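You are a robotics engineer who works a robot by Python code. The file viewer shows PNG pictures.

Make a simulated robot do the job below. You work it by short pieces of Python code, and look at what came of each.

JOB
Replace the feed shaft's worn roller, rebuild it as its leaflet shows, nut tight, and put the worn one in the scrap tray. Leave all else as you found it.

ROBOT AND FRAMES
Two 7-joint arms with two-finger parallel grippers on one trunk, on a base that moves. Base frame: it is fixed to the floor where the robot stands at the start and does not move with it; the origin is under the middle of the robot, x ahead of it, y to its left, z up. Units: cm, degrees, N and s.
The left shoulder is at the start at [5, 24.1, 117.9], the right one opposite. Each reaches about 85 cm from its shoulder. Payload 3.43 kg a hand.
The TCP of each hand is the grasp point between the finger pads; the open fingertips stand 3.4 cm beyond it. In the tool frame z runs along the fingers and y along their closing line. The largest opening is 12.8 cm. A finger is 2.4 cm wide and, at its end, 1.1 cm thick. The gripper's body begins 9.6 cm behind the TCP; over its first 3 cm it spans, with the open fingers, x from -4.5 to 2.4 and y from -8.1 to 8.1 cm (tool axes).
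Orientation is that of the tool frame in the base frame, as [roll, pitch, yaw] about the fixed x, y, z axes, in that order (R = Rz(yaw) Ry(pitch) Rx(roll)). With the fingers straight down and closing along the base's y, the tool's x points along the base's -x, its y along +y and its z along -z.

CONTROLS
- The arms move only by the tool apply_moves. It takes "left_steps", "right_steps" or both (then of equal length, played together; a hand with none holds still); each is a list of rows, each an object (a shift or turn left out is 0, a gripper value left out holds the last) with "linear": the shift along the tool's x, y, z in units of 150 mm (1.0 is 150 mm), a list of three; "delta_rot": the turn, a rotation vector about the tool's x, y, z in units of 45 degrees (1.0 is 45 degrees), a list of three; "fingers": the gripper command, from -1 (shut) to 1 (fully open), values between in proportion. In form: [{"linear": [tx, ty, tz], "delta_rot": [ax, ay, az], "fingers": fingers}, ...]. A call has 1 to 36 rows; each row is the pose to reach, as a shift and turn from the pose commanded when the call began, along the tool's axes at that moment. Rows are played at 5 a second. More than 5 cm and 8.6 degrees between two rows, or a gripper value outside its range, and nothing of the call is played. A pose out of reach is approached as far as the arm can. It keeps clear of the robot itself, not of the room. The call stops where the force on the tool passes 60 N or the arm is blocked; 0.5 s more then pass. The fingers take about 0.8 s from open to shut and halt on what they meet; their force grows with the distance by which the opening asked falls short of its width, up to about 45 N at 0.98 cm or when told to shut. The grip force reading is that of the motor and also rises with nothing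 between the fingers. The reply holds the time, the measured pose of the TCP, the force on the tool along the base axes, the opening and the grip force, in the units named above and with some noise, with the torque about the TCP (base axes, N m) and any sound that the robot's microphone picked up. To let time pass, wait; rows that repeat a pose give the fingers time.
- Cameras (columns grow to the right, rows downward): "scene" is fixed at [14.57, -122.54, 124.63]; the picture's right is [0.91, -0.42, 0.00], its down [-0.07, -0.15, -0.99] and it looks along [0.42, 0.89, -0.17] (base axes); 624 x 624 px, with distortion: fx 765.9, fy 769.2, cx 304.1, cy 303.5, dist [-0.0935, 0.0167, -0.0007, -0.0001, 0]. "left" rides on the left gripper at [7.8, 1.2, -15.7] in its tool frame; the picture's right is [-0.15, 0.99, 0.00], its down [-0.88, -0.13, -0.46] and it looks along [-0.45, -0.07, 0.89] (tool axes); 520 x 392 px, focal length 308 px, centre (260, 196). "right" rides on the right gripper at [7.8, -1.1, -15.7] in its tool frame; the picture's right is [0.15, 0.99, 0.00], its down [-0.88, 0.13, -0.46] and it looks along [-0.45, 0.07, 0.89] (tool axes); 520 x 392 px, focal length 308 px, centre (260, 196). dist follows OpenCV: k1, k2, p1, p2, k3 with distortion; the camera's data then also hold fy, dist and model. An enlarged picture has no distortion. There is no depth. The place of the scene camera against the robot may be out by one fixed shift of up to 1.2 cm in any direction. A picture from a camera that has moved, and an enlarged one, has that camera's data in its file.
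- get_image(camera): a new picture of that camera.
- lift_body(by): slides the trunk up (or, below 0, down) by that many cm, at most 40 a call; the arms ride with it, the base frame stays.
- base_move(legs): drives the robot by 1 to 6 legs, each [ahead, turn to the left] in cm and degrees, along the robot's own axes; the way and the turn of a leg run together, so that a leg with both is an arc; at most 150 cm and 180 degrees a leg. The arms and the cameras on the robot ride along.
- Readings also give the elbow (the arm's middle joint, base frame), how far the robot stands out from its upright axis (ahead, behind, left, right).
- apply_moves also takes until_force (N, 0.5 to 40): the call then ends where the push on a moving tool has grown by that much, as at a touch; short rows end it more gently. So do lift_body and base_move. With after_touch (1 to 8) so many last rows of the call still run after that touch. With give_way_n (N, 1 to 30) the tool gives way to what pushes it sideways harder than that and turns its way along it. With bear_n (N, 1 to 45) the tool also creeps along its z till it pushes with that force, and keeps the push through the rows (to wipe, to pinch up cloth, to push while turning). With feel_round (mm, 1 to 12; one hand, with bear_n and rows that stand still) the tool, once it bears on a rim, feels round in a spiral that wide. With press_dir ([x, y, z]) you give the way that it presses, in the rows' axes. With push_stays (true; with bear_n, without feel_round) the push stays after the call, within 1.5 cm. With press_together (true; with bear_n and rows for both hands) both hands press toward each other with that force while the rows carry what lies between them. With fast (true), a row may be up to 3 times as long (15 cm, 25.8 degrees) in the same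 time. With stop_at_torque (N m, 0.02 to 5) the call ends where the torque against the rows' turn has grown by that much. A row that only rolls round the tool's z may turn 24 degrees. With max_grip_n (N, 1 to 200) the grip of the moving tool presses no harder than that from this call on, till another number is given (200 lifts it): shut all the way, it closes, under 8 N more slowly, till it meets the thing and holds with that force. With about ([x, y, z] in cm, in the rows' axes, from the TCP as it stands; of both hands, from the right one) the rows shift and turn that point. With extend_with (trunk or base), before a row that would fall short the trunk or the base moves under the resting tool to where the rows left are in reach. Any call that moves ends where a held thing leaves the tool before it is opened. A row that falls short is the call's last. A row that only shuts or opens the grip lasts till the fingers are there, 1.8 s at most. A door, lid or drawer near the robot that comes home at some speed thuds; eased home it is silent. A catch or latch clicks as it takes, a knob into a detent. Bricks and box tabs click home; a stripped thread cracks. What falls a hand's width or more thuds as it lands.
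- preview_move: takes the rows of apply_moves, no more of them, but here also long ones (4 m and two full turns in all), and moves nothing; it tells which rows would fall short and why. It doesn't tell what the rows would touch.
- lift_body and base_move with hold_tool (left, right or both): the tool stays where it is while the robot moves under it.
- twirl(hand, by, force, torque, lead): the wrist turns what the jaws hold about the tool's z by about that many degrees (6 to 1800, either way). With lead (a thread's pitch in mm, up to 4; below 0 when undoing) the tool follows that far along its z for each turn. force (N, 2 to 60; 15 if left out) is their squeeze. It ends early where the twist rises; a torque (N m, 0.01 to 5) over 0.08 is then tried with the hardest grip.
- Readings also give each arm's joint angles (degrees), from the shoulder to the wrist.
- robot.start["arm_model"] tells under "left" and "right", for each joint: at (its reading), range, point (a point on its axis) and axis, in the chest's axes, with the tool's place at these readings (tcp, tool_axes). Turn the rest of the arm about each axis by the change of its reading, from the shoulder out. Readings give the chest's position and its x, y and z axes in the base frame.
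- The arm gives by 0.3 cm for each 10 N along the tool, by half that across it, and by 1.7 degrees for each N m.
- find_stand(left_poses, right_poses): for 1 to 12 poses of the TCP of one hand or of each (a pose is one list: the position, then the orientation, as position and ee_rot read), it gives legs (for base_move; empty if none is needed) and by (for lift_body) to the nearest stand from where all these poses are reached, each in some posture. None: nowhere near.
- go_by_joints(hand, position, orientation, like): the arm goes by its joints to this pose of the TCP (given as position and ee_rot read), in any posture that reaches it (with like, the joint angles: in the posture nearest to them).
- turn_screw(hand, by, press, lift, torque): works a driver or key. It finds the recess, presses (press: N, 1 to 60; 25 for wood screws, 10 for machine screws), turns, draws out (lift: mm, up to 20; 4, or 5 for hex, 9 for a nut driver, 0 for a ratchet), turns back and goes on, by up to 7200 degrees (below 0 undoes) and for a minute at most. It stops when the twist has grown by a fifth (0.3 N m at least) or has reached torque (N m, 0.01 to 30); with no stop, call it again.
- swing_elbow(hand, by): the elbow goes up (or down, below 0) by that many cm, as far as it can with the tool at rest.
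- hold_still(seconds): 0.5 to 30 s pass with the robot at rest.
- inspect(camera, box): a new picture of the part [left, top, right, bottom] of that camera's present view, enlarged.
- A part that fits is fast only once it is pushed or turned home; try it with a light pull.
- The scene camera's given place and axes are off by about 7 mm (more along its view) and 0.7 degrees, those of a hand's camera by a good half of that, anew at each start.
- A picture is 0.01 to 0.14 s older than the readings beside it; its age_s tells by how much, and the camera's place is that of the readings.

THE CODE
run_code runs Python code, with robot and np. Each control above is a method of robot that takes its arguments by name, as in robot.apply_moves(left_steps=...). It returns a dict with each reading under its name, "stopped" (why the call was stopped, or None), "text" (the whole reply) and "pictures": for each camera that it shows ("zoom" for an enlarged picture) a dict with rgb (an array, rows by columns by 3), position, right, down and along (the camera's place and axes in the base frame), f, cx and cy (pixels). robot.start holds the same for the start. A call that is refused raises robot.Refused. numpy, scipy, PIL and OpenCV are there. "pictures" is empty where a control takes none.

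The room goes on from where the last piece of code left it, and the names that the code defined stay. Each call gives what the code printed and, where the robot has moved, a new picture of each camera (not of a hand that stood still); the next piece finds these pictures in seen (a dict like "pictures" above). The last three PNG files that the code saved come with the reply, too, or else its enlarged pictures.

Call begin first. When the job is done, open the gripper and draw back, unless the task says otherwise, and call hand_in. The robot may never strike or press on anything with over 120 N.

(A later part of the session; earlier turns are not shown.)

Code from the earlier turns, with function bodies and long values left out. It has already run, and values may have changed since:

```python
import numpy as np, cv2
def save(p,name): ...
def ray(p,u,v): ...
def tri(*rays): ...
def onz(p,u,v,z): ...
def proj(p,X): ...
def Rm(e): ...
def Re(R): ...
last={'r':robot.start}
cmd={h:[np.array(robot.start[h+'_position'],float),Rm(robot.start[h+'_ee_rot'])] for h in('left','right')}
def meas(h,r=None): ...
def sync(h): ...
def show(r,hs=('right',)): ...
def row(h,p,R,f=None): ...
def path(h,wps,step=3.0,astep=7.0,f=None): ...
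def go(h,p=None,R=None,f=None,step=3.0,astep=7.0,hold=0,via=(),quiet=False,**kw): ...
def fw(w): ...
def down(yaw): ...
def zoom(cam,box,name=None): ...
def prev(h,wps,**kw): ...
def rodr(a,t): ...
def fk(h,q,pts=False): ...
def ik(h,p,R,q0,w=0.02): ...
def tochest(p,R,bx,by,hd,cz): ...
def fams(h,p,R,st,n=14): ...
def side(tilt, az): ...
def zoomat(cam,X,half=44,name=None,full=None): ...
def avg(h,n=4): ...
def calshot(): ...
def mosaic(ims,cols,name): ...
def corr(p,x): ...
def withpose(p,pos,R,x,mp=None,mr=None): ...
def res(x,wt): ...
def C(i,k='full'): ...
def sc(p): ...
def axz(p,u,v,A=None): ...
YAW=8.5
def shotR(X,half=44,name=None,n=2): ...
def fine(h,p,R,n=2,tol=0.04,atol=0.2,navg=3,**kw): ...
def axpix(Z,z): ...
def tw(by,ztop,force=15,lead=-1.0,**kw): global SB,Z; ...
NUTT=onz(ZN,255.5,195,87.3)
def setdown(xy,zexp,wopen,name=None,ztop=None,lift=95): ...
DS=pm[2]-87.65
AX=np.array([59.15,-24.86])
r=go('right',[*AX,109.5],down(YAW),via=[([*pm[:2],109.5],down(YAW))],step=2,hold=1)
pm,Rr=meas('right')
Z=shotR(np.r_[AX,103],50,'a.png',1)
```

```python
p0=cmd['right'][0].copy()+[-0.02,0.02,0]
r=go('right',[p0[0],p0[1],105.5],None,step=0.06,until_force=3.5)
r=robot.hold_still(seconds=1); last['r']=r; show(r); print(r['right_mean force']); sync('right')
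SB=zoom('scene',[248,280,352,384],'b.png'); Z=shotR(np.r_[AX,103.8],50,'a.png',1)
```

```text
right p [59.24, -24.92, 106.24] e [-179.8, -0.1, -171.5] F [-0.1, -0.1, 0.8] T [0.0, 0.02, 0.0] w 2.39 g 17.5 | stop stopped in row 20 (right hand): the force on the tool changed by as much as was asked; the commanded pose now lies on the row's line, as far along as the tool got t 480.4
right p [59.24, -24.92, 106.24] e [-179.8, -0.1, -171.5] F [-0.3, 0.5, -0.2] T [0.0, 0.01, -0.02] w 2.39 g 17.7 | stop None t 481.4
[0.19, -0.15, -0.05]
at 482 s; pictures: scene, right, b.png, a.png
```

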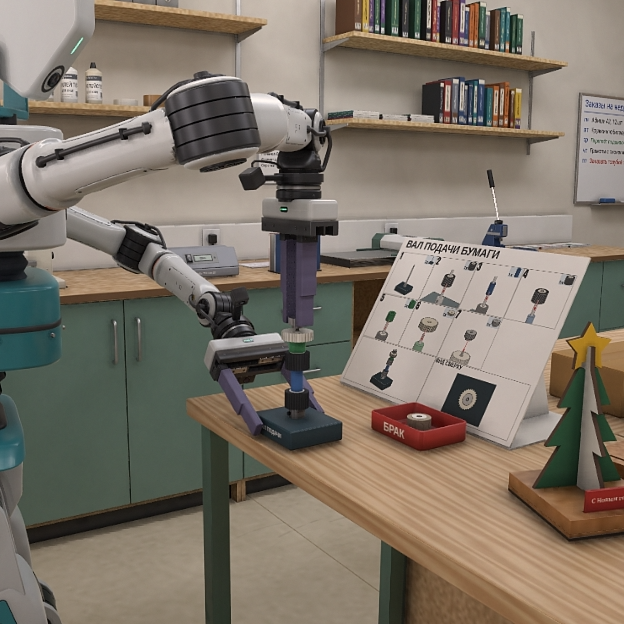

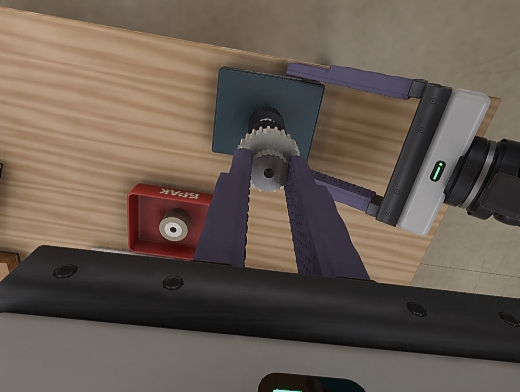

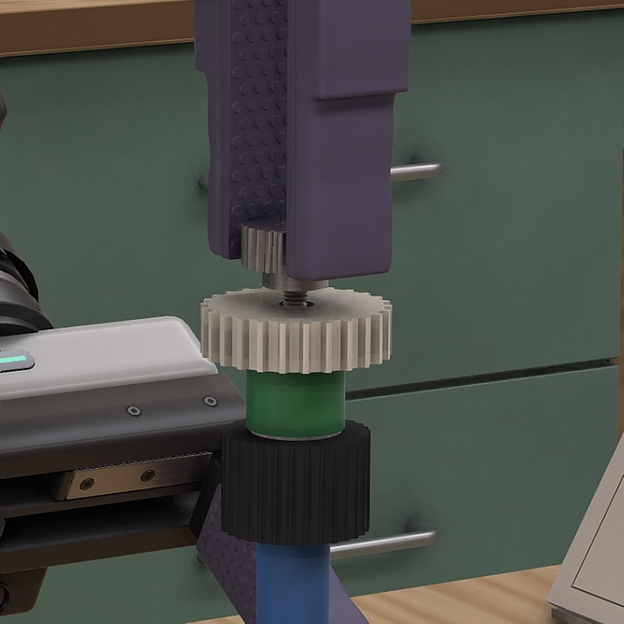

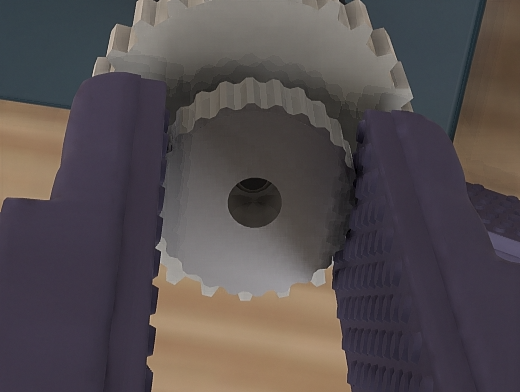

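```python
r=go('right',None,down(YAW+70),astep=7,bear_n=3); print(r['right_joint angles'])
r=go('right',None,down(YAW-100),via=[(None,down(YAW-15))],astep=7,bear_n=3,stop_at_torque=0.15); print(r['right_joint angles']); print(r['text'].split('chest axes')[1])
SB=zoom('scene',[248,280,352,384],'b.png'); Z=shotR(np.r_[AX,103.8],50,'a.png',1)
```

```text
right p [59.07, -24.8, 105.9] e [179.9, 0.2, -101.6] F [-2.3, 1.7, -0.1] T [0.05, 0.08, -0.25] w 2.4 g 18.8 | stop None t 484.6
[106.0, 52.8, -95.6, 105.7, 101.4, -94.1, -25.6]
right p [59.09, -24.78, 105.99] e [179.9, 0.1, 89.0] F [-3.0, -0.2, 2.0] T [-0.06, 0.16, 0.06] w 2.42 g 17.9 | stop None t 490.2
[106.3, 52.7, -96.1, 105.8, 101.2, -93.9, 143.9]
: [[1.0, 0.0, 0.0006], [0.0, 1.0, -0.0001], [-0.0006, 0.0001, 1.0]]
at 491 s; pictures: scene, right, b.png, a.png
```

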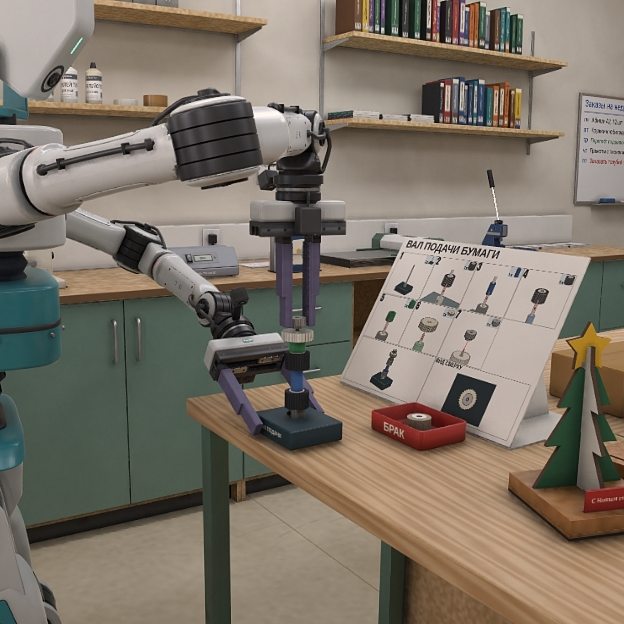

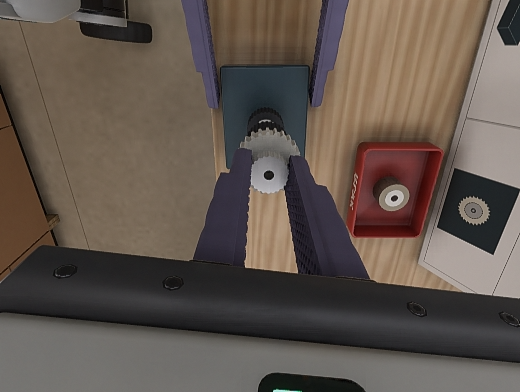

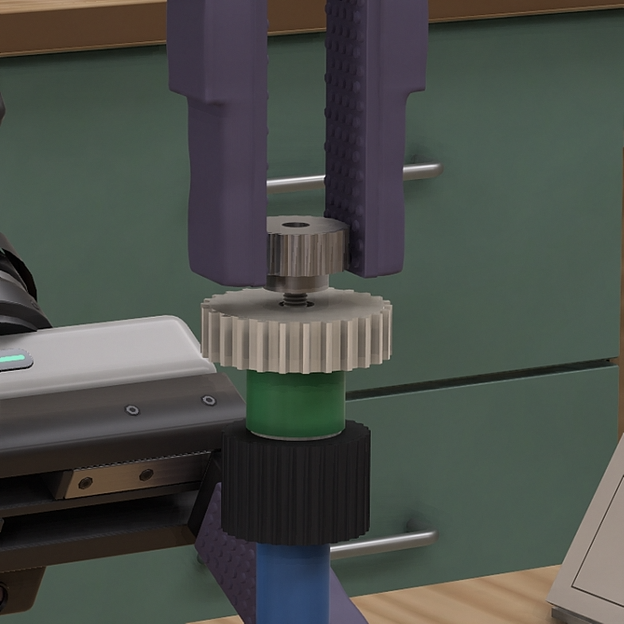

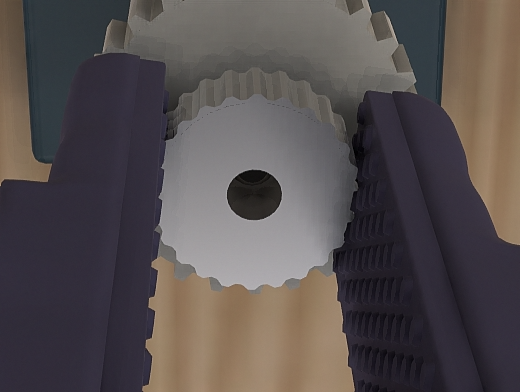

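```python
go('right',f=fw(3.8),hold=4); sync('right')
go('right',[*AX,106.2],down(YAW),astep=8,hold=2)
Z=shotR(np.r_[AX,103.82],50,'a.png',1); print('axis pixel',axpix(Z,103.82))
SB=zoom('scene',[248,280,352,384],'b.png')
```

```text
right p [59.08, -24.79, 105.99] e [179.9, 0.0, 89.0] F [-0.2, 0.6, 1.1] T [0.01, 0.01, 0.05] w 3.79 g 0.0 | stop None t 492.7
right p [59.31, -25.01, 105.98] e [179.9, -0.1, -171.6] F [0.0, 0.2, 0.0] T [0.02, -0.01, -0.02] w 3.79 g 0.0 | stop None t 495.8
axis pixel [244.3  203.28]
at 496 s; pictures: scene, right, a.png, b.png
```

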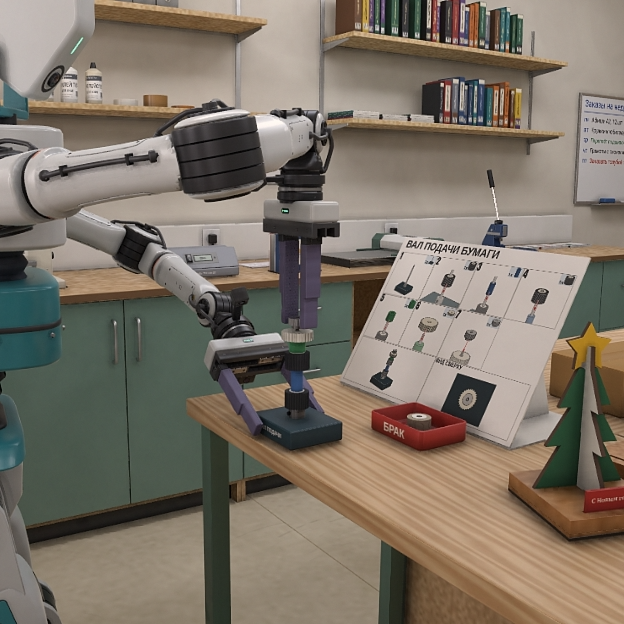

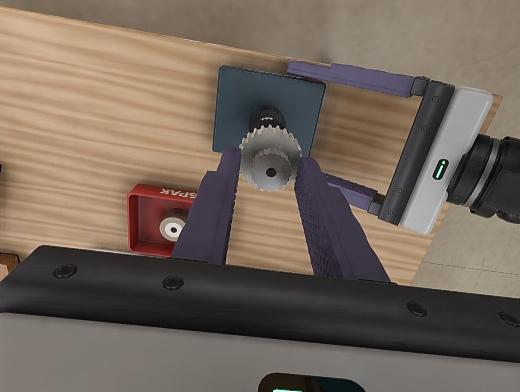

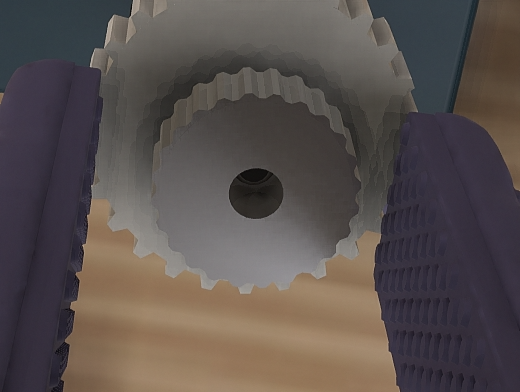

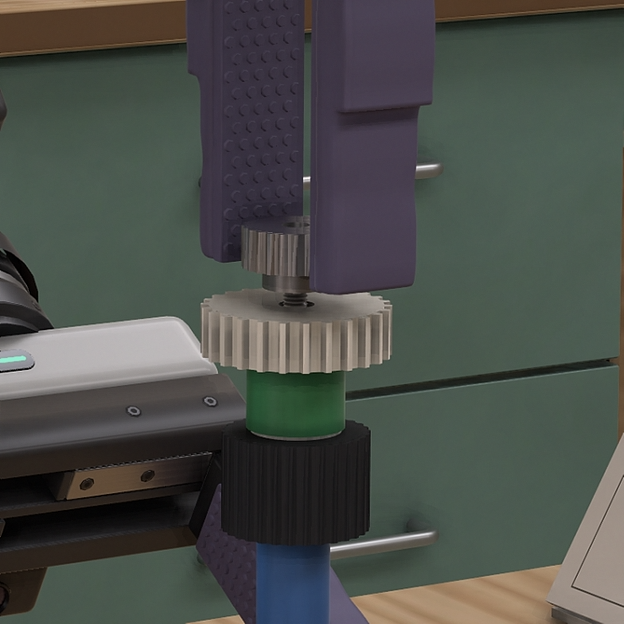

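```python
N2=onz(Z,256,193.5,103.82); print(N2); AX=N2[:2].copy()
r=robot.swing_elbow(hand='right',by=6); last['r']=r; print(r['right_joint angles'],r['right_elbow']); sync('right')
go('right',[*AX,106.2],down(YAW),hold=2)
Z=shotR(np.r_[AX,103.82],50,'a.png',1); print('axis pixel',axpix(Z,103.82))
tw(1080,103.52,force=15,lead=1.0)
```

```text
[ 59.12 -24.9  103.82]
[121.8, 49.7, -116.6, 105.4, 109.1, -83.6, 41.7] [38.71, -46.58, 132.36]
right p [59.1, -24.98, 106.09] e [-179.8, 0.4, -171.7] F [0.8, -0.9, -0.5] T [0.0, 0.01, 0.03] w 3.79 g 0.0 | stop None t 498.2
axis pixel [254.38 192.49]
left p [58.33, -20.14, 89.06] e [179.6, -59.7, -81.8] F [0.0, -0.8, -1.0] T [-0.04, -0.01, -0.01] w 9.68 g 0.0 | stop None t 559.7
right p [59.15, -24.83, 105.87] e [-179.9, 0.2, 67.4] F [0.2, 0.2, 0.6] T [-0.04, 0.0, 0.01] w 3.86 g 0.0 | stop None t 559.7
fingers rolled: 1020.0
strokes: 7
[74.6, 47.1, -55.2, 105.7, 85.6, -115.4, 167.0] [41.91, -45.8, 117.13]
axis pixel [259.43 197.51]
at 560 s; pictures: scene, right, a.png, b.png, c.png
```

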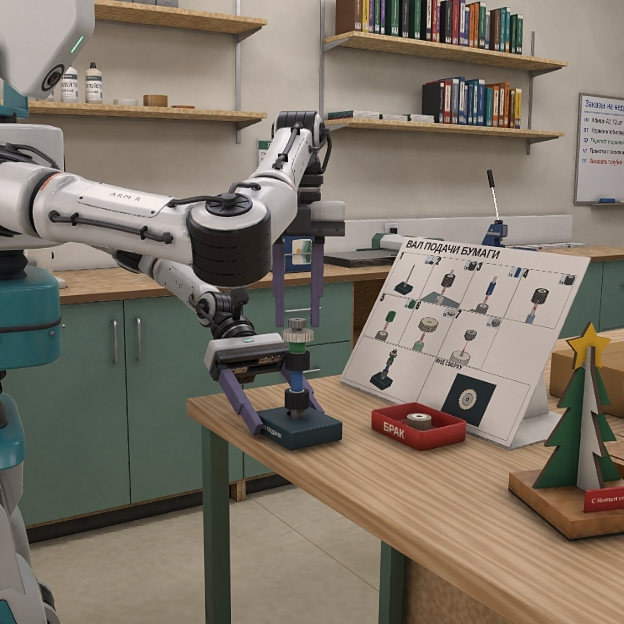

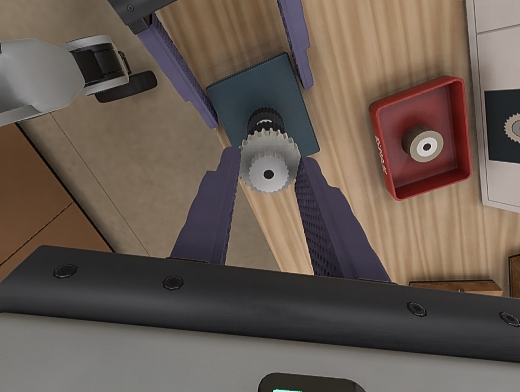

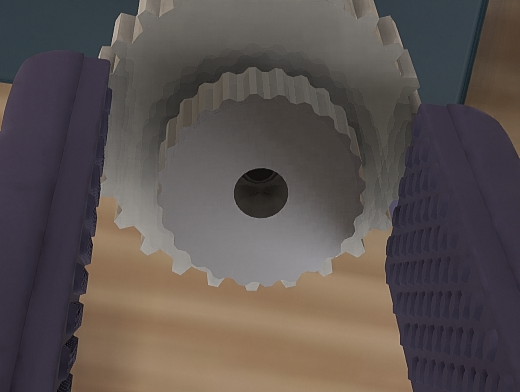

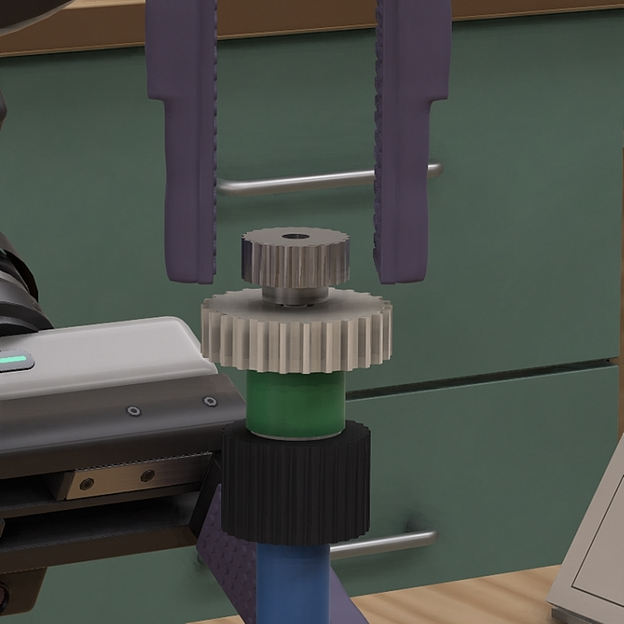

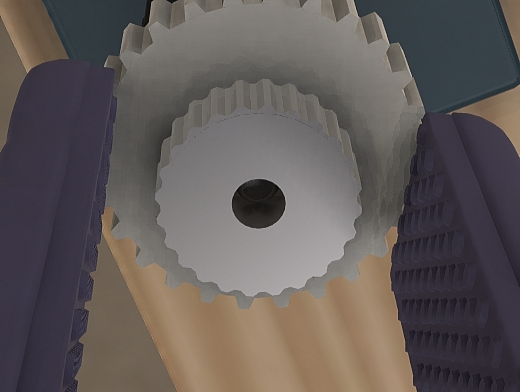

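```python
pm=meas('right')[0]; sync('right')
go('right',[*AX,105.9],down(YAW+30),via=[(None,down(-40))],astep=8,hold=1)
r=robot.swing_elbow(hand='right',by=12); last['r']=r; print(r['right_joint angles'],r['right_elbow']); sync('right')
go('right',[*AX,105.85],down(YAW+30),hold=2)
Z=shotR(np.r_[AX,103.54],50,'a.png',1); print('axis pixel',axpix(Z,103.54))
```

```text
right p [59.12, -24.87, 105.91] e [-179.8, 0.2, -141.2] F [-0.3, -0.3, -0.2] T [0.0, -0.02, -0.01] w 3.86 g 0.1 | stop None t 564.8
[124.3, 49.1, -119.7, 106.1, 110.1, -81.8, 11.0] [38.27, -46.27, 132.9]
right p [59.23, -24.94, 105.93] e [-179.9, 0.2, -141.3] F [-0.1, 0.3, -0.2] T [-0.04, -0.04, 0.0] w 3.86 g 0.1 | stop None t 567.2
axis pixel [248.95 199.25]
at 568 s; pictures: scene, right, a.png
```

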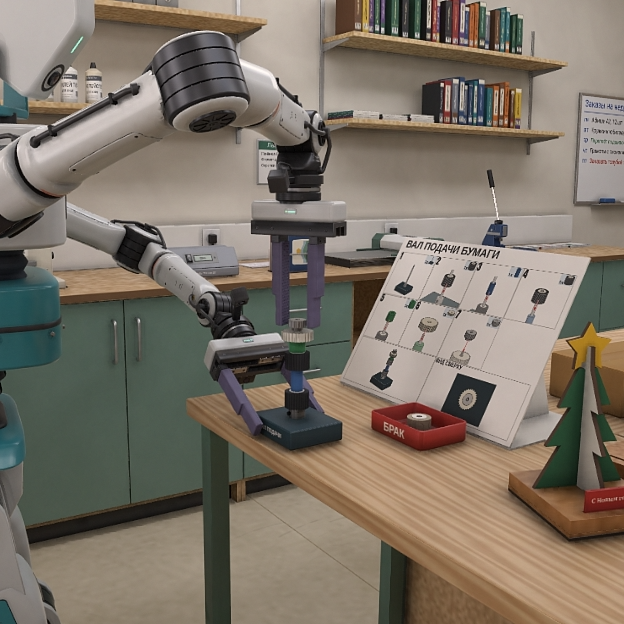

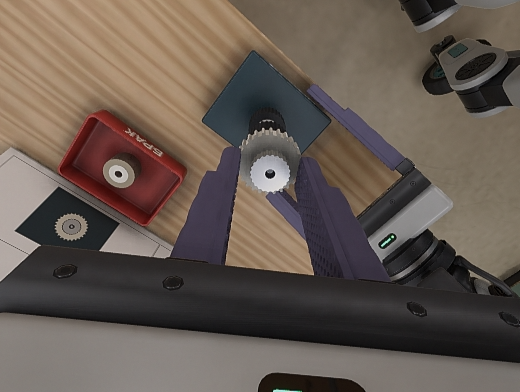

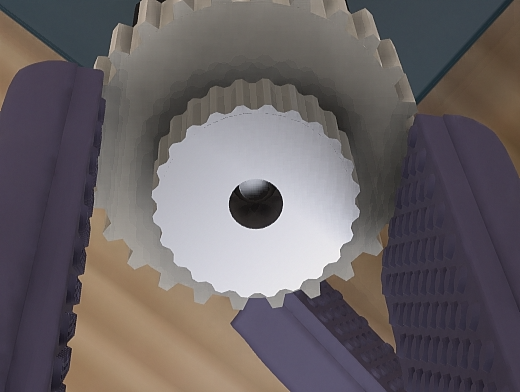

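```python
N2=onz(Z,256,204,103.54); print(N2); AX=N2[:2].copy(); sync('right')
go('right',[*AX,105.8],down(YAW+30),hold=2)
tw(720,103.42,force=15,lead=1.0)
```

```text
[ 59.22 -24.83 103.54]
right p [59.12, -24.92, 105.82] e [179.7, -0.1, -141.8] F [-0.5, -0.4, -0.1] T [0.02, 0.01, -0.02] w 3.86 g 0.1 | stop None t 568.4
left p [58.33, -20.14, 89.06] e [179.7, -59.7, -81.8] F [0.1, -0.1, 0.2] T [0.01, -0.03, -0.04] w 9.68 g 0.1 | stop it turns too hard, or the strokes slip, at about 0.43 N m t 610.1
right p [59.07, -24.95, 105.79] e [179.9, 0.2, -94.2] F [0.3, -0.4, -0.4] T [0.0, 0.01, -0.02] w 3.79 g 0.0 | stop it turns too hard, or the strokes slip, at about 0.43 N m t 610.1
fingers rolled: 313.0
strokes: 6
stopped: it turns too hard, or the strokes slip, at about 0.43 N m
[96.9, 52.8, -84.6, 105.9, 97.2, -99.2, -31.9] [40.02, -47.31, 124.34]
axis pixel [259.39 196.91]
at 611 s; pictures: scene, right, b.png, c.png
```

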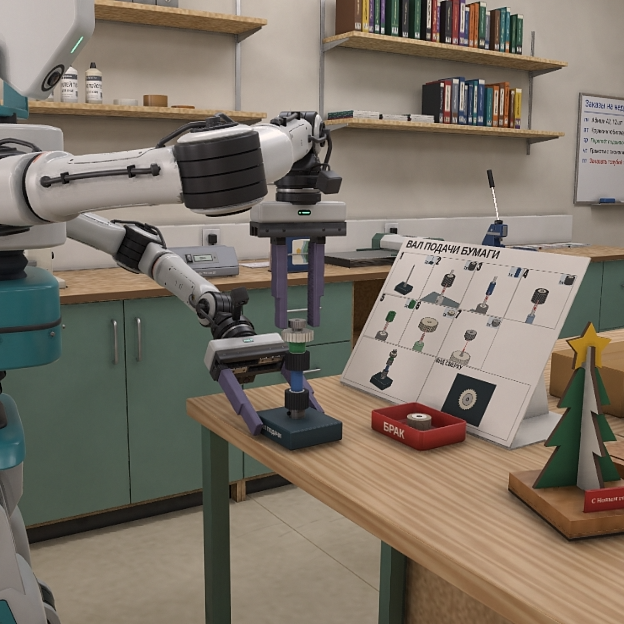

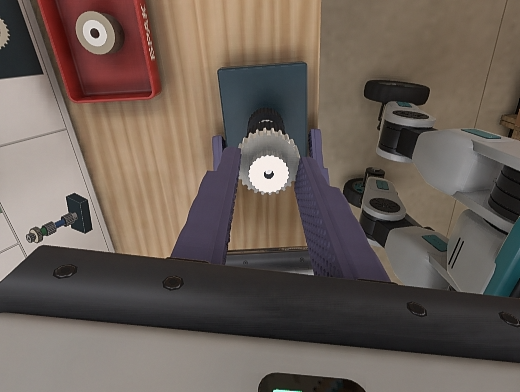

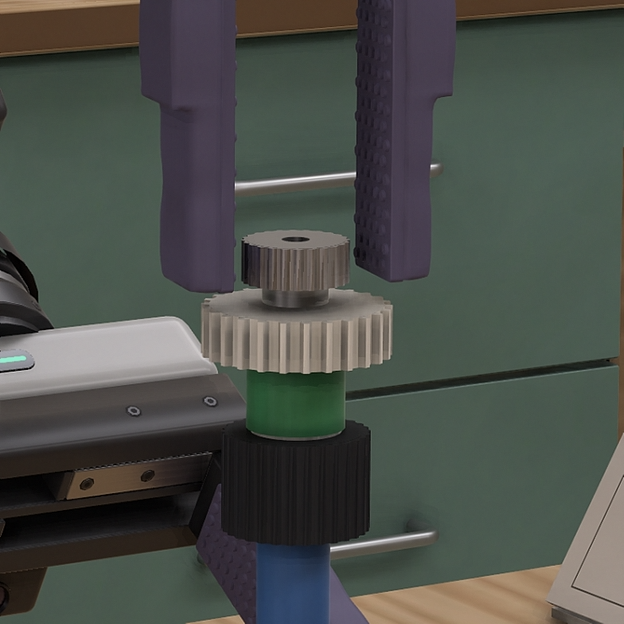

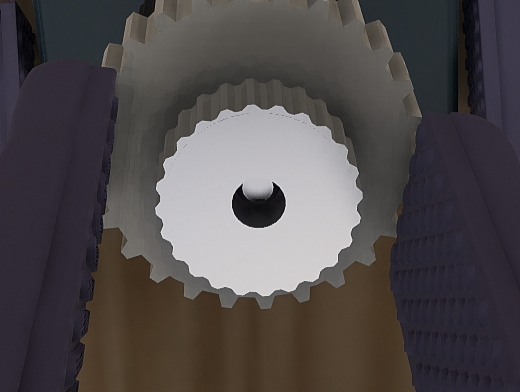

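```python
N2=onz(Z,258.5,203,103.42); print(N2); AX=N2[:2].copy(); sync('right')
y0=Re(meas('right')[1])[2]+180; print(y0)
go('right',[*AX,105.7],down(y0),hold=2)
go('right',f=-1,hold=6,max_grip_n=45)
Z0=shotR(np.r_[AX,103.42],50,'a.png',1)
for a in (1,2,3,4,5,6):
    r=go('right',None,down(y0-a),hold=3,quiet=True)
    ts=[r['right_torque'][2]]+[robot.hold_still(seconds=0.5)['right_torque'][2] for i in range(2)]
    print(a,r['right_ee_rot'],ts,r['right_ft_force'],r['right_width'],'left',r['left_ft_force'],r['text'].split('chest axes')[1].split('\n')[1:])
    if np.mean(ts)>0.42: break
Z=shotR(np.r_[AX,103.42],50,'b.png',1)
```

```text
[ 59.07 -24.86 103.42]
85.80000000000001
right p [59.14, -24.83, 105.64] e [179.9, 0.2, -94.2] F [1.0, 0.6, -0.2] T [0.0, 0.0, 0.03] w 3.79 g 0.0 | stop None t 611.3
right p [59.08, -24.58, 105.59] e [179.9, -0.3, -94.3] F [1.5, 0.4, -0.5] T [-0.02, -0.02, -0.01] w 2.42 g 45.0 | stop None t 613.3
1 [179.9, -0.3, -94.9] [0.22, 0.25, 0.22] [1.2, 0.4, 0.5] 2.42 left [0.2, -0.5, 0.0] []
2 [179.9, -0.3, -96.1] [0.22, 0.19, 0.21] [-0.2, -0.5, 0.7] 2.41 left [0.1, 0.2, -0.2] []
3 [179.9, -0.2, -97.3] [0.19, 0.13, 0.13] [0.9, 0.5, 0.0] 2.41 left [-0.3, 0.9, -0.4] []
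4 [179.8, -0.2, -98.0] [0.17, 0.14, 0.16] [0.3, 0.8, -0.4] 2.4 left [0.0, 1.0, 0.7] []
5 [179.9, -0.2, -99.3] [0.15, 0.14, 0.1] [-0.6, -0.4, -0.2] 2.4 left [-0.4, -0.8, -0.4] []
6 [179.9, -0.2, -100.1] [0.13, 0.1, 0.09] [0.2, 0.6, 0.6] 2.36 left [0.7, 0.1, 0.3] []
at 626 s; pictures: scene, right, a.png, b.png
```

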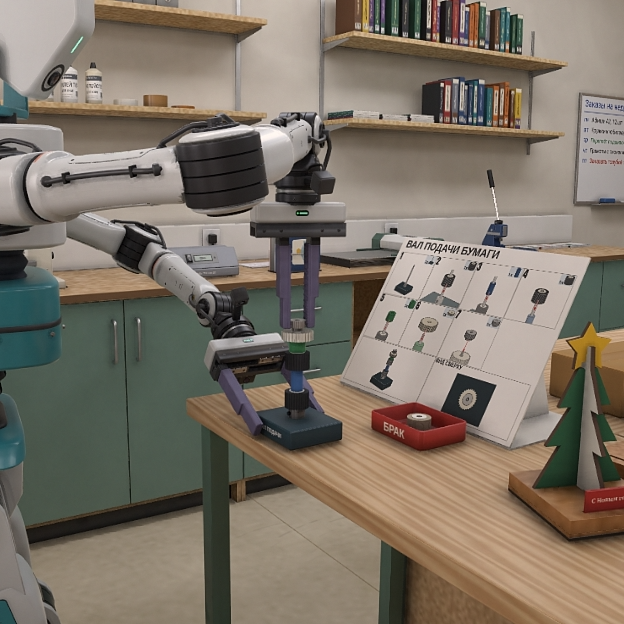

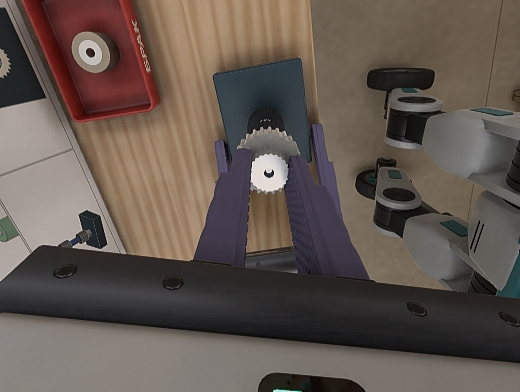

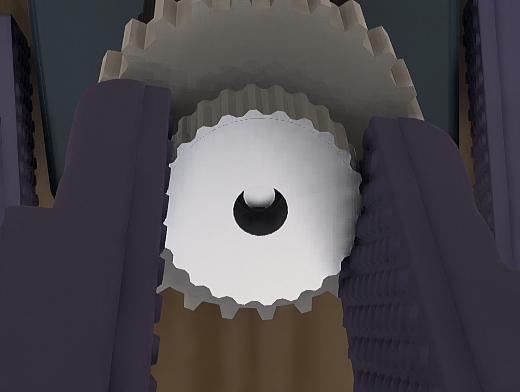

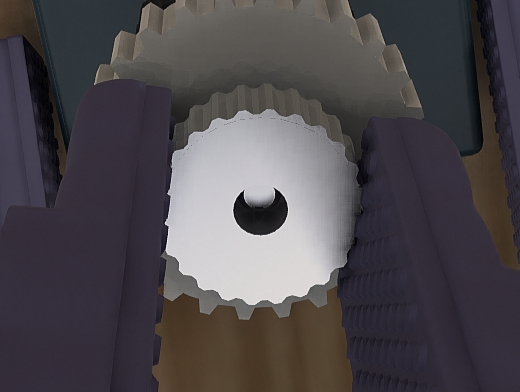

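```python
go('right',f=fw(3.8),hold=4,max_grip_n=200); sync('right')
go('right',[*AX,105.5],down(YAW+60),hold=2)
sync('left'); go('left',f=-1,hold=5,max_grip_n=25)
ZA=shotR(np.r_[AX,103.42],50,'a.png',1); print('axis pixel',axpix(ZA,103.42)); show(last['r'],('left','right'))
```

```text
right p [59.08, -24.59, 105.6] e [180.0, -0.2, -100.5] F [0.0, -0.4, -1.4] T [0.0, -0.01, -0.04] w 3.87 g 0.2 | stop None t 627.3
right p [59.11, -24.97, 105.58] e [-180.0, -0.2, -111.6] F [-0.9, -0.1, -0.7] T [-0.01, -0.01, -0.01] w 3.87 g 0.1 | stop None t 628.2
left p [58.32, -20.11, 89.06] e [179.6, -59.6, -82.0] F [-0.4, 1.1, 0.0] T [-0.26, 0.05, -0.49] w 8.98 g 23.2 | stop None t 630.4
axis pixel [254.6  187.88]
left p [58.39, -19.99, 89.01] e [179.7, -59.6, -82.1] F [-2.3, 2.9, 1.0] T [-0.24, 0.12, -0.36] w 8.98 g 23.3 | stop None t 630.9
right p [59.11, -24.96, 105.58] e [-180.0, -0.2, -111.6] F [-0.3, 0.6, 0.6] T [-0.02, 0.0, 0.01] w 3.87 g 0.1 | stop None t 630.9
at 631 s; pictures: scene, right, left, a.png
```

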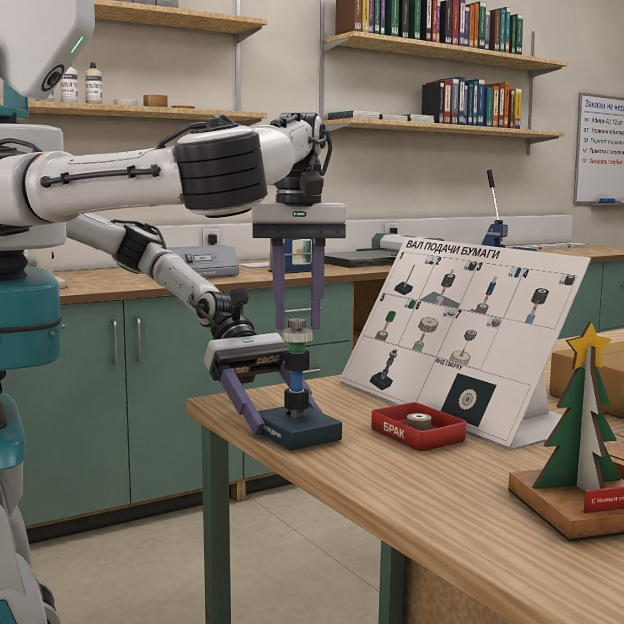

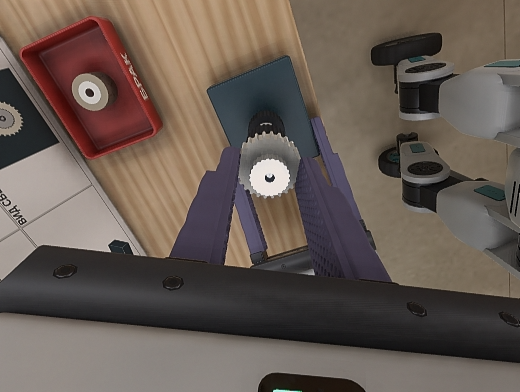

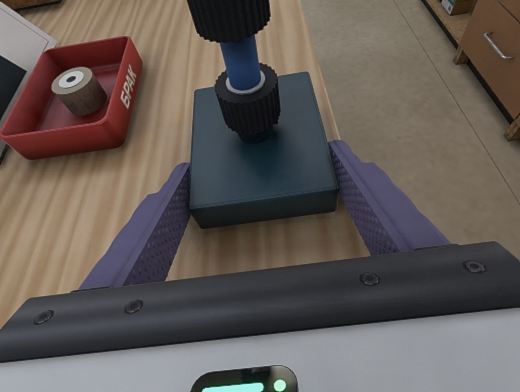

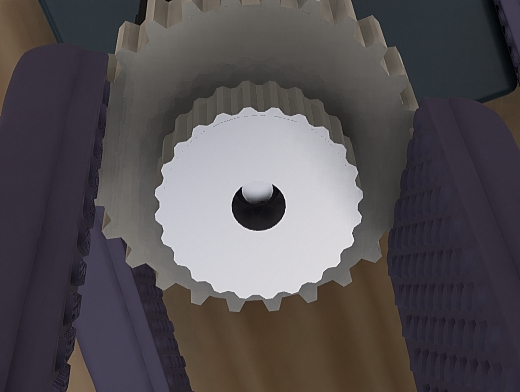

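```python
N2=onz(ZA,258.5,205.5,103.42); print(N2); AX=N2[:2].copy(); sync('right')
go('right',[*AX,105.5],down(YAW+60),hold=1)
tw(120,103.42,force=45,lead=1.0,torque=0.6)
print(last['r']['text'])
```

```text
[ 59.11 -24.73 103.42]
right p [59.11, -24.81, 105.59] e [-179.9, 0.3, -111.5] F [-0.3, -0.7, 0.7] T [0.0, 0.0, 0.03] w 3.87 g 0.0 | stop None t 631.4
left p [58.24, -19.99, 88.96] e [179.7, -59.5, -82.3] F [-2.8, 4.9, -0.2] T [0.03, -0.27, 0.32] w 8.98 g 23.7 | stop None t 639.7
right p [59.15, -24.7, 105.54] e [179.9, -0.2, 128.5] F [-0.4, -0.3, -0.9] T [0.02, 0.04, -0.03] w 3.75 g 0.1 | stop None t 639.7
fingers rolled: 120.0
strokes: 2
[75.5, 48.2, -57.6, 106.0, 86.3, -113.0, 105.8] [41.19, -46.16, 117.65]
axis pixel [259.88 194.2 ]
clock: 640.2
left_position: [58.24, -19.98, 88.95]
left_ee_rot: [179.7, -59.6, -82.1]
left_ft_force: [-3.2, 3.9, 0.9]
left_mean force: [-3.71, 5.27, 0.4]
left_torque: [0.36, -0.11, 0.39]
left_width: 8.98
left_grasp_force: 23.6
left_joint angles: [67.0, 10.8, -99.6, 84.5, -99.6, 15.7, -13.7]
left_elbow: [48.06, 27.9, 109.63]
right_position: [59.14, -24.69, 105.54]
right_ee_rot: [179.9, -0.2, 128.5]
right_ft_force: [-0.6, -0.1, 0.2]
right_mean force: [-0.24, -0.05, 0.2]
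right_torque: [-0.01, -0.01, 0.03]
right_width: 3.75
right_grasp_force: 0.0
right_joint angles: [75.6, 48.2, -57.6, 106.0, 86.3, -113.0, 105.8]
right_elbow: [41.19, -46.16, 117.65]
trunk travel left (down, up): [-38.8, 1.3]
robot x, y, heading: [15.23, 0.05, -0.2]
stands out: [50.8, 28.0, 34.1, 53.3]
chest position: [14.92, 0.0, 121.85]
chest axes: [[1.0, 0.0, 0.0003], [0.0, 1.0, -0.0005], [-0.0003, 0.0005, 1.0]]
at 640 s; pictures: scene, right, b.png, c.png
```

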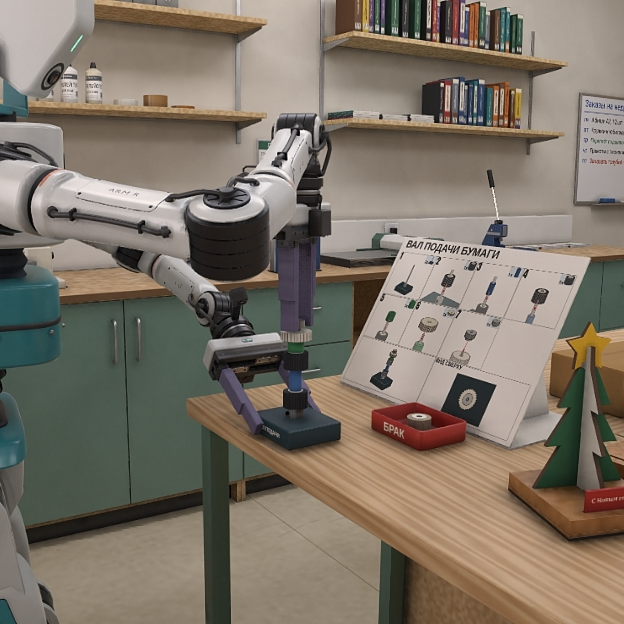

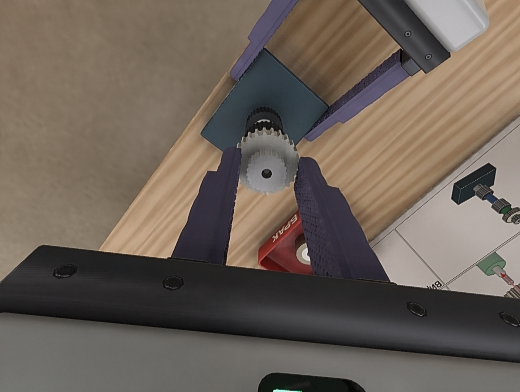

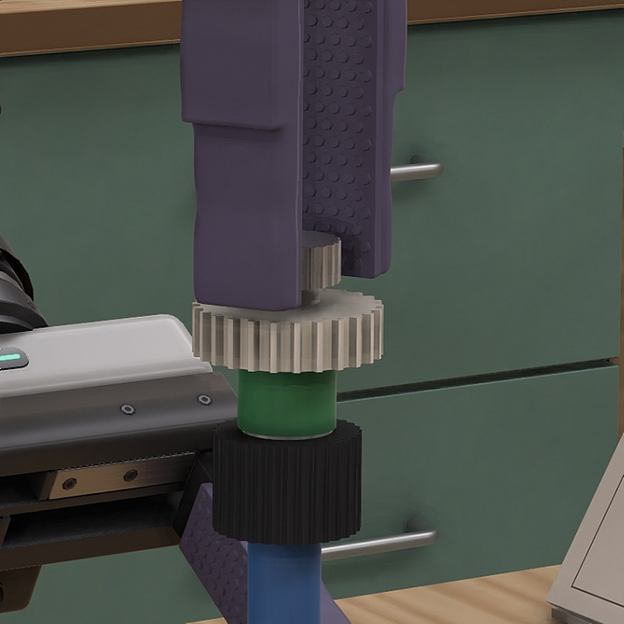

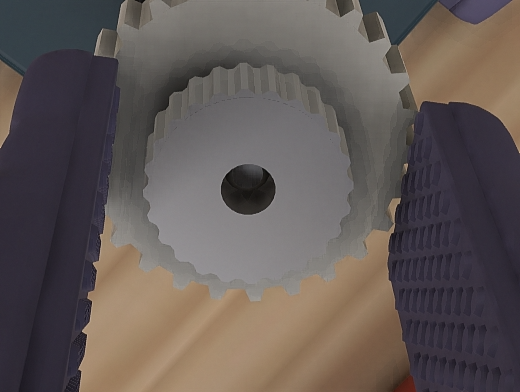

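```python
sync('left'); go('left',f=fw(9.7),hold=4); sync('left')
def rect(Zp,c,z,half=2.6,n=520):
    g=(np.arange(n)-n/2+.5)*2*half/n
    X=np.stack(np.broadcast_arrays(c[0]+g[None,:],c[1]-g[:,None],z),-1)-Zp['position']
    w=X@Zp['along'];u=Zp['cx']+Zp['f']*(X@Zp['right'])/w;v=Zp['cy']+Zp['f']*(X@Zp['down'])/w
    return cv2.remap(Zp['rgb'],u.astype('f4'),v.astype('f4'),cv2.INTER_LINEAR)
def phase(Zp,uv,z=103.42,rr=(1.22,1.30),N=24):
    c=onz(Zp,*uv,z); th=np.radians(np.arange(0,360,0.5)); out=0
    for r_ in np.linspace(*rr,5):
        X=np.c_[c[0]+r_*np.cos(th),c[1]+r_*np.sin(th),np.full(len(th),z)]-Zp['position']
        w=X@Zp['along'];u=Zp['cx']+Zp['f']*(X@Zp['right'])/w;v=Zp['cy']+Zp['f']*(X@Zp['down'])/w
        out=out+cv2.remap(Zp['rgb'].astype('f4').mean(2),u.astype('f4')[None],v.astype('f4')[None],cv2.INTER_LINEAR)[0]
    F=np.fft.rfft(out-out.mean()); k=np.argmax(np.abs(F[15:40]))+15
    return k,round(float((-np.degrees(np.angle(F[N]))/N)%(360/N)),1),round(float(np.abs(F[N])/len(th)/5),1)
ZB=Z
print(phase(ZA,(258.5,205.5)),phase(ZB,(248,189.5)))
mosaic([rect(ZA,onz(ZA,258.5,205.5,103.42),103.42,1.8),rect(ZB,onz(ZB,248,189.5,103.42),103.42,1.8)],2,'a.png')
```

```text
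left p [58.23, -19.97, 88.96] e [179.8, -59.5, -82.3] F [-0.7, 0.0, 0.4] T [-0.03, 0.0, 0.02] w 9.67 g 0.1 | stop None t 642.6
(np.int64(24), 8.3, 19.8) (np.int64(24), 3.8, 2.4)
at 643 s; pictures: scene, left, a.png
```

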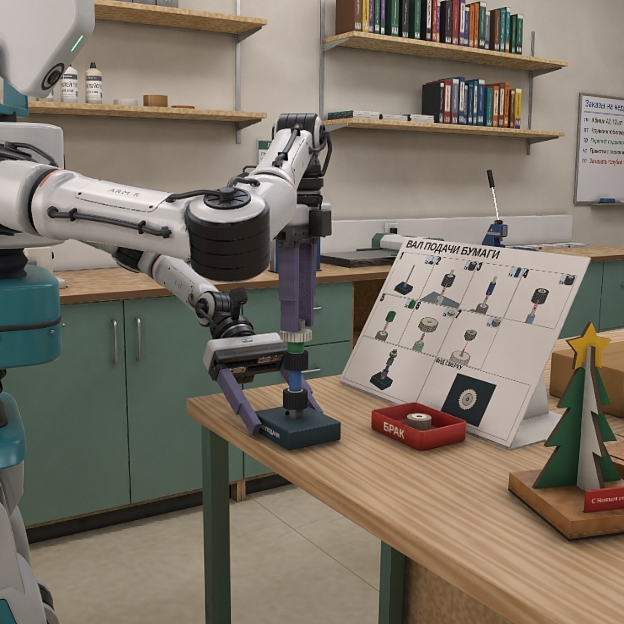

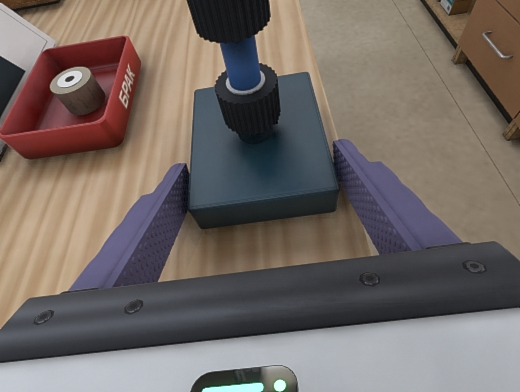

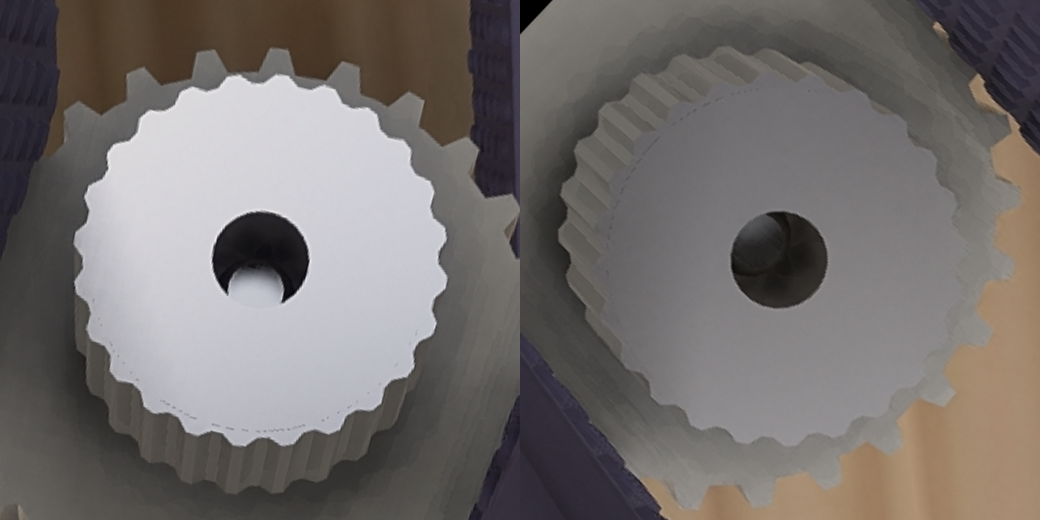

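```python
sync('right'); AX=onz(ZB,248,189.5,103.42)[:2]; print(AX)
go('right',[*AX,105.5],down(YAW+70),via=[(None,down(10))],astep=8,hold=1)
r=robot.swing_elbow(hand='right',by=12); last['r']=r; print(r['right_joint angles'],r['right_elbow']); sync('right')
go('right',[*AX,105.5],down(YAW+70),hold=2)
def nutuv(Zp,c):
    # centre of the bright top face, by a circle fit to its outline in the rectified view
    for it in range(2):
        im=rect(Zp,c,103.42,1.8,360).astype(float).mean(2)
        m=(im>0.5*(np.median(im[150:210,80:110])+125)).astype('u1')
        cs,_=cv2.findContours(m,cv2.RETR_EXTERNAL,cv2.CHAIN_APPROX_NONE); k=max(cs,key=cv2.contourArea)
        M=cv2.moments(k); c=np.array([c[0]+(M['m10']/M['m00']-179.5)/100,c[1]-(M['m01']/M['m00']-179.5)/100])
    return proj(Zp,np.r_[c,103.42]),c,np.sqrt(M['m00']/np.pi)/100
ZA=shotR(np.r_[AX,103.42],50,'a.png',1); uv,c,rad=nutuv(ZA,AX); print(uv,c,rad,axpix(ZA,103.42),phase(ZA,uv))
```

```text
[ 58.99 -24.75]
right p [58.96, -24.82, 105.58] e [-179.8, 0.2, -101.3] F [0.7, 0.1, -1.2] T [-0.02, -0.02, 0.0] w 3.75 g 0.0 | stop None t 646.4
[122.5, 49.6, -118.6, 106.9, 108.8, -81.6, -27.8] [38.61, -46.7, 132.57]
right p [58.94, -24.77, 105.49] e [-179.8, 0.1, -101.4] F [0.5, 0.6, 0.4] T [0.02, -0.03, 0.01] w 3.75 g 0.1 | stop None t 648.8
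[268.63 209.93] [ 58.91 -24.55] 1.2554200772850581 [265.18 193.46] (np.int64(24), 4.0, 21.7)
at 649 s; pictures: scene, right, a.png
```

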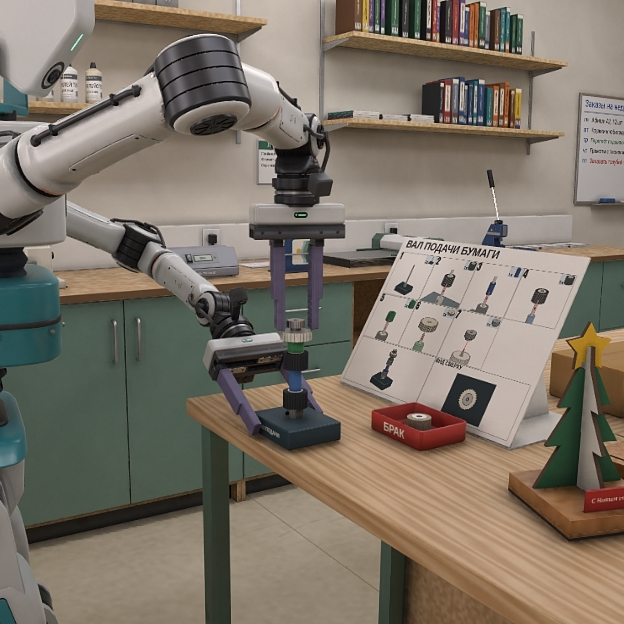

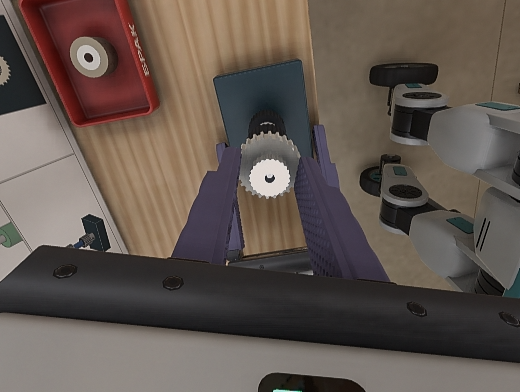

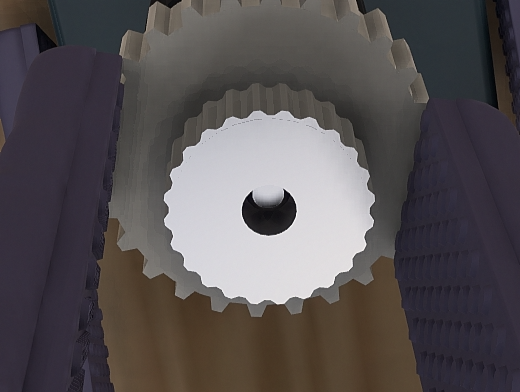

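```python
def stroke(ang,n=3,tq=0.7):
    global ZA,AX
    uv,c,rad=nutuv(ZA,AX); ph0=phase(ZA,uv)[1]; AX=c.copy(); sync('right'); sync('left')
    go('right',[*AX,105.5],down(YAW+70),hold=1,quiet=True)
    go('right',f=-1,hold=4,quiet=True)
    go('left',f=-1,hold=1,max_grip_n=25,quiet=True)
    r=go('right',None,down(YAW+70-ang),astep=ang/n+1e-3,stop_at_torque=tq)
    print('  left',r['left_torque'],r['left_ee_rot'],r['text'].split('chest axes')[1].split('\n')[1:])
    go('right',f=fw(3.8),hold=2,quiet=True); sync('left'); go('left',f=fw(9.7),hold=1,quiet=True); sync('right')
    go('right',[*AX,105.5],down(YAW+70),hold=1,quiet=True)
    ZA=shotR(np.r_[AX,103.42],50,'a.png',1); uv,c,rad=nutuv(ZA,AX); ph1=phase(ZA,uv)[1]
    print('  phase',ph0,'->',ph1,'cw turn',round((ph0-ph1+2)%15-2,1),'centre',c)
stroke(12,2)
stroke(12,2)
```

```text
right p [58.97, -24.52, 105.42] e [179.6, -0.1, -113.0] F [-1.6, 1.2, 0.0] T [0.02, 0.0, 0.42] w 2.34 g 45.5 | stop None t 653.4
  left [-0.19, 0.12, -0.59] [179.9, -59.6, -82.5] []
  phase 4.0 -> 3.8 cw turn 0.2 centre [ 58.89 -24.53]
right p [58.72, -24.59, 105.54] e [-179.9, 0.0, -112.7] F [-1.2, -0.4, -0.7] T [0.01, 0.05, 0.44] w 2.35 g 44.7 | stop None t 661.0
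  left [-0.27, -0.11, -0.22] [179.9, -59.7, -82.4] []
  phase 3.8 -> 3.7 cw turn 0.1 centre [ 58.79 -24.44]
at 665 s; pictures: scene, right, a.png
```

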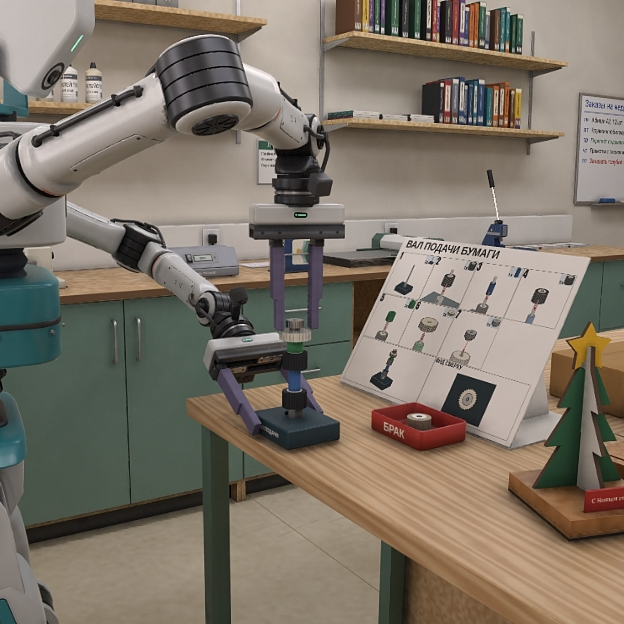

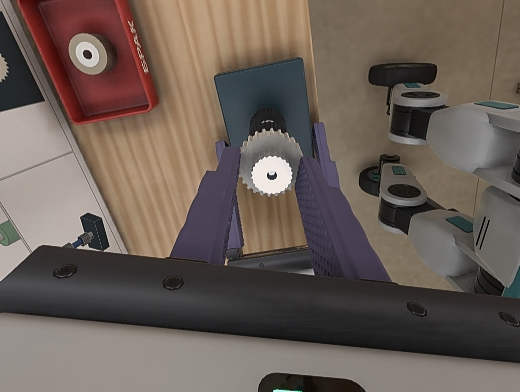

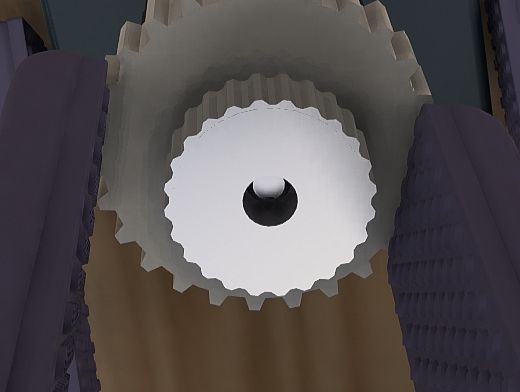

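```python
sync('right'); pm=cmd['right'][0]
go('right',[pm[0],pm[1],112],None,step=1.2,quiet=True)
go('right',[59.4,-25.3,112],down(YAW),f=1,hold=2)
sync('left'); go('left',f=-1,hold=3,max_grip_n=35,quiet=True); sync('left'); pl=cmd['left'][0]
go('left',pl+[0.85,-1.05,0],side(30,YAW-90),step=0.25)
go('left',f=1,hold=4); sync('left')
Z=shotR(np.r_[59.4,-25.3,103.42],50,'a.png',1); print(proj(Z,[59.38,-25.34,103.42]))
zoom('scene',[240,310,400,470],'b.png')
```

```text
right p [59.51, -25.45, 111.97] e [-180.0, 0.0, -171.4] F [-0.1, -0.1, 0.3] T [-0.03, 0.01, -0.03] w 12.8 g 0.1 | stop None t 668.9
left p [58.81, -20.64, 89.03] e [179.8, -59.6, -81.5] F [-8.6, 8.0, 0.5] T [-0.19, -0.14, -0.58] w 9.0 g 30.8 | stop None t 672.9
left p [58.81, -20.64, 89.03] e [179.8, -59.6, -81.5] F [0.6, 0.2, -0.7] T [-0.01, -0.01, -0.01] w 12.81 g 0.1 | stop None t 675.4
[259.52 193.49]
at 676 s; pictures: scene, right, left, a.png, b.png
```

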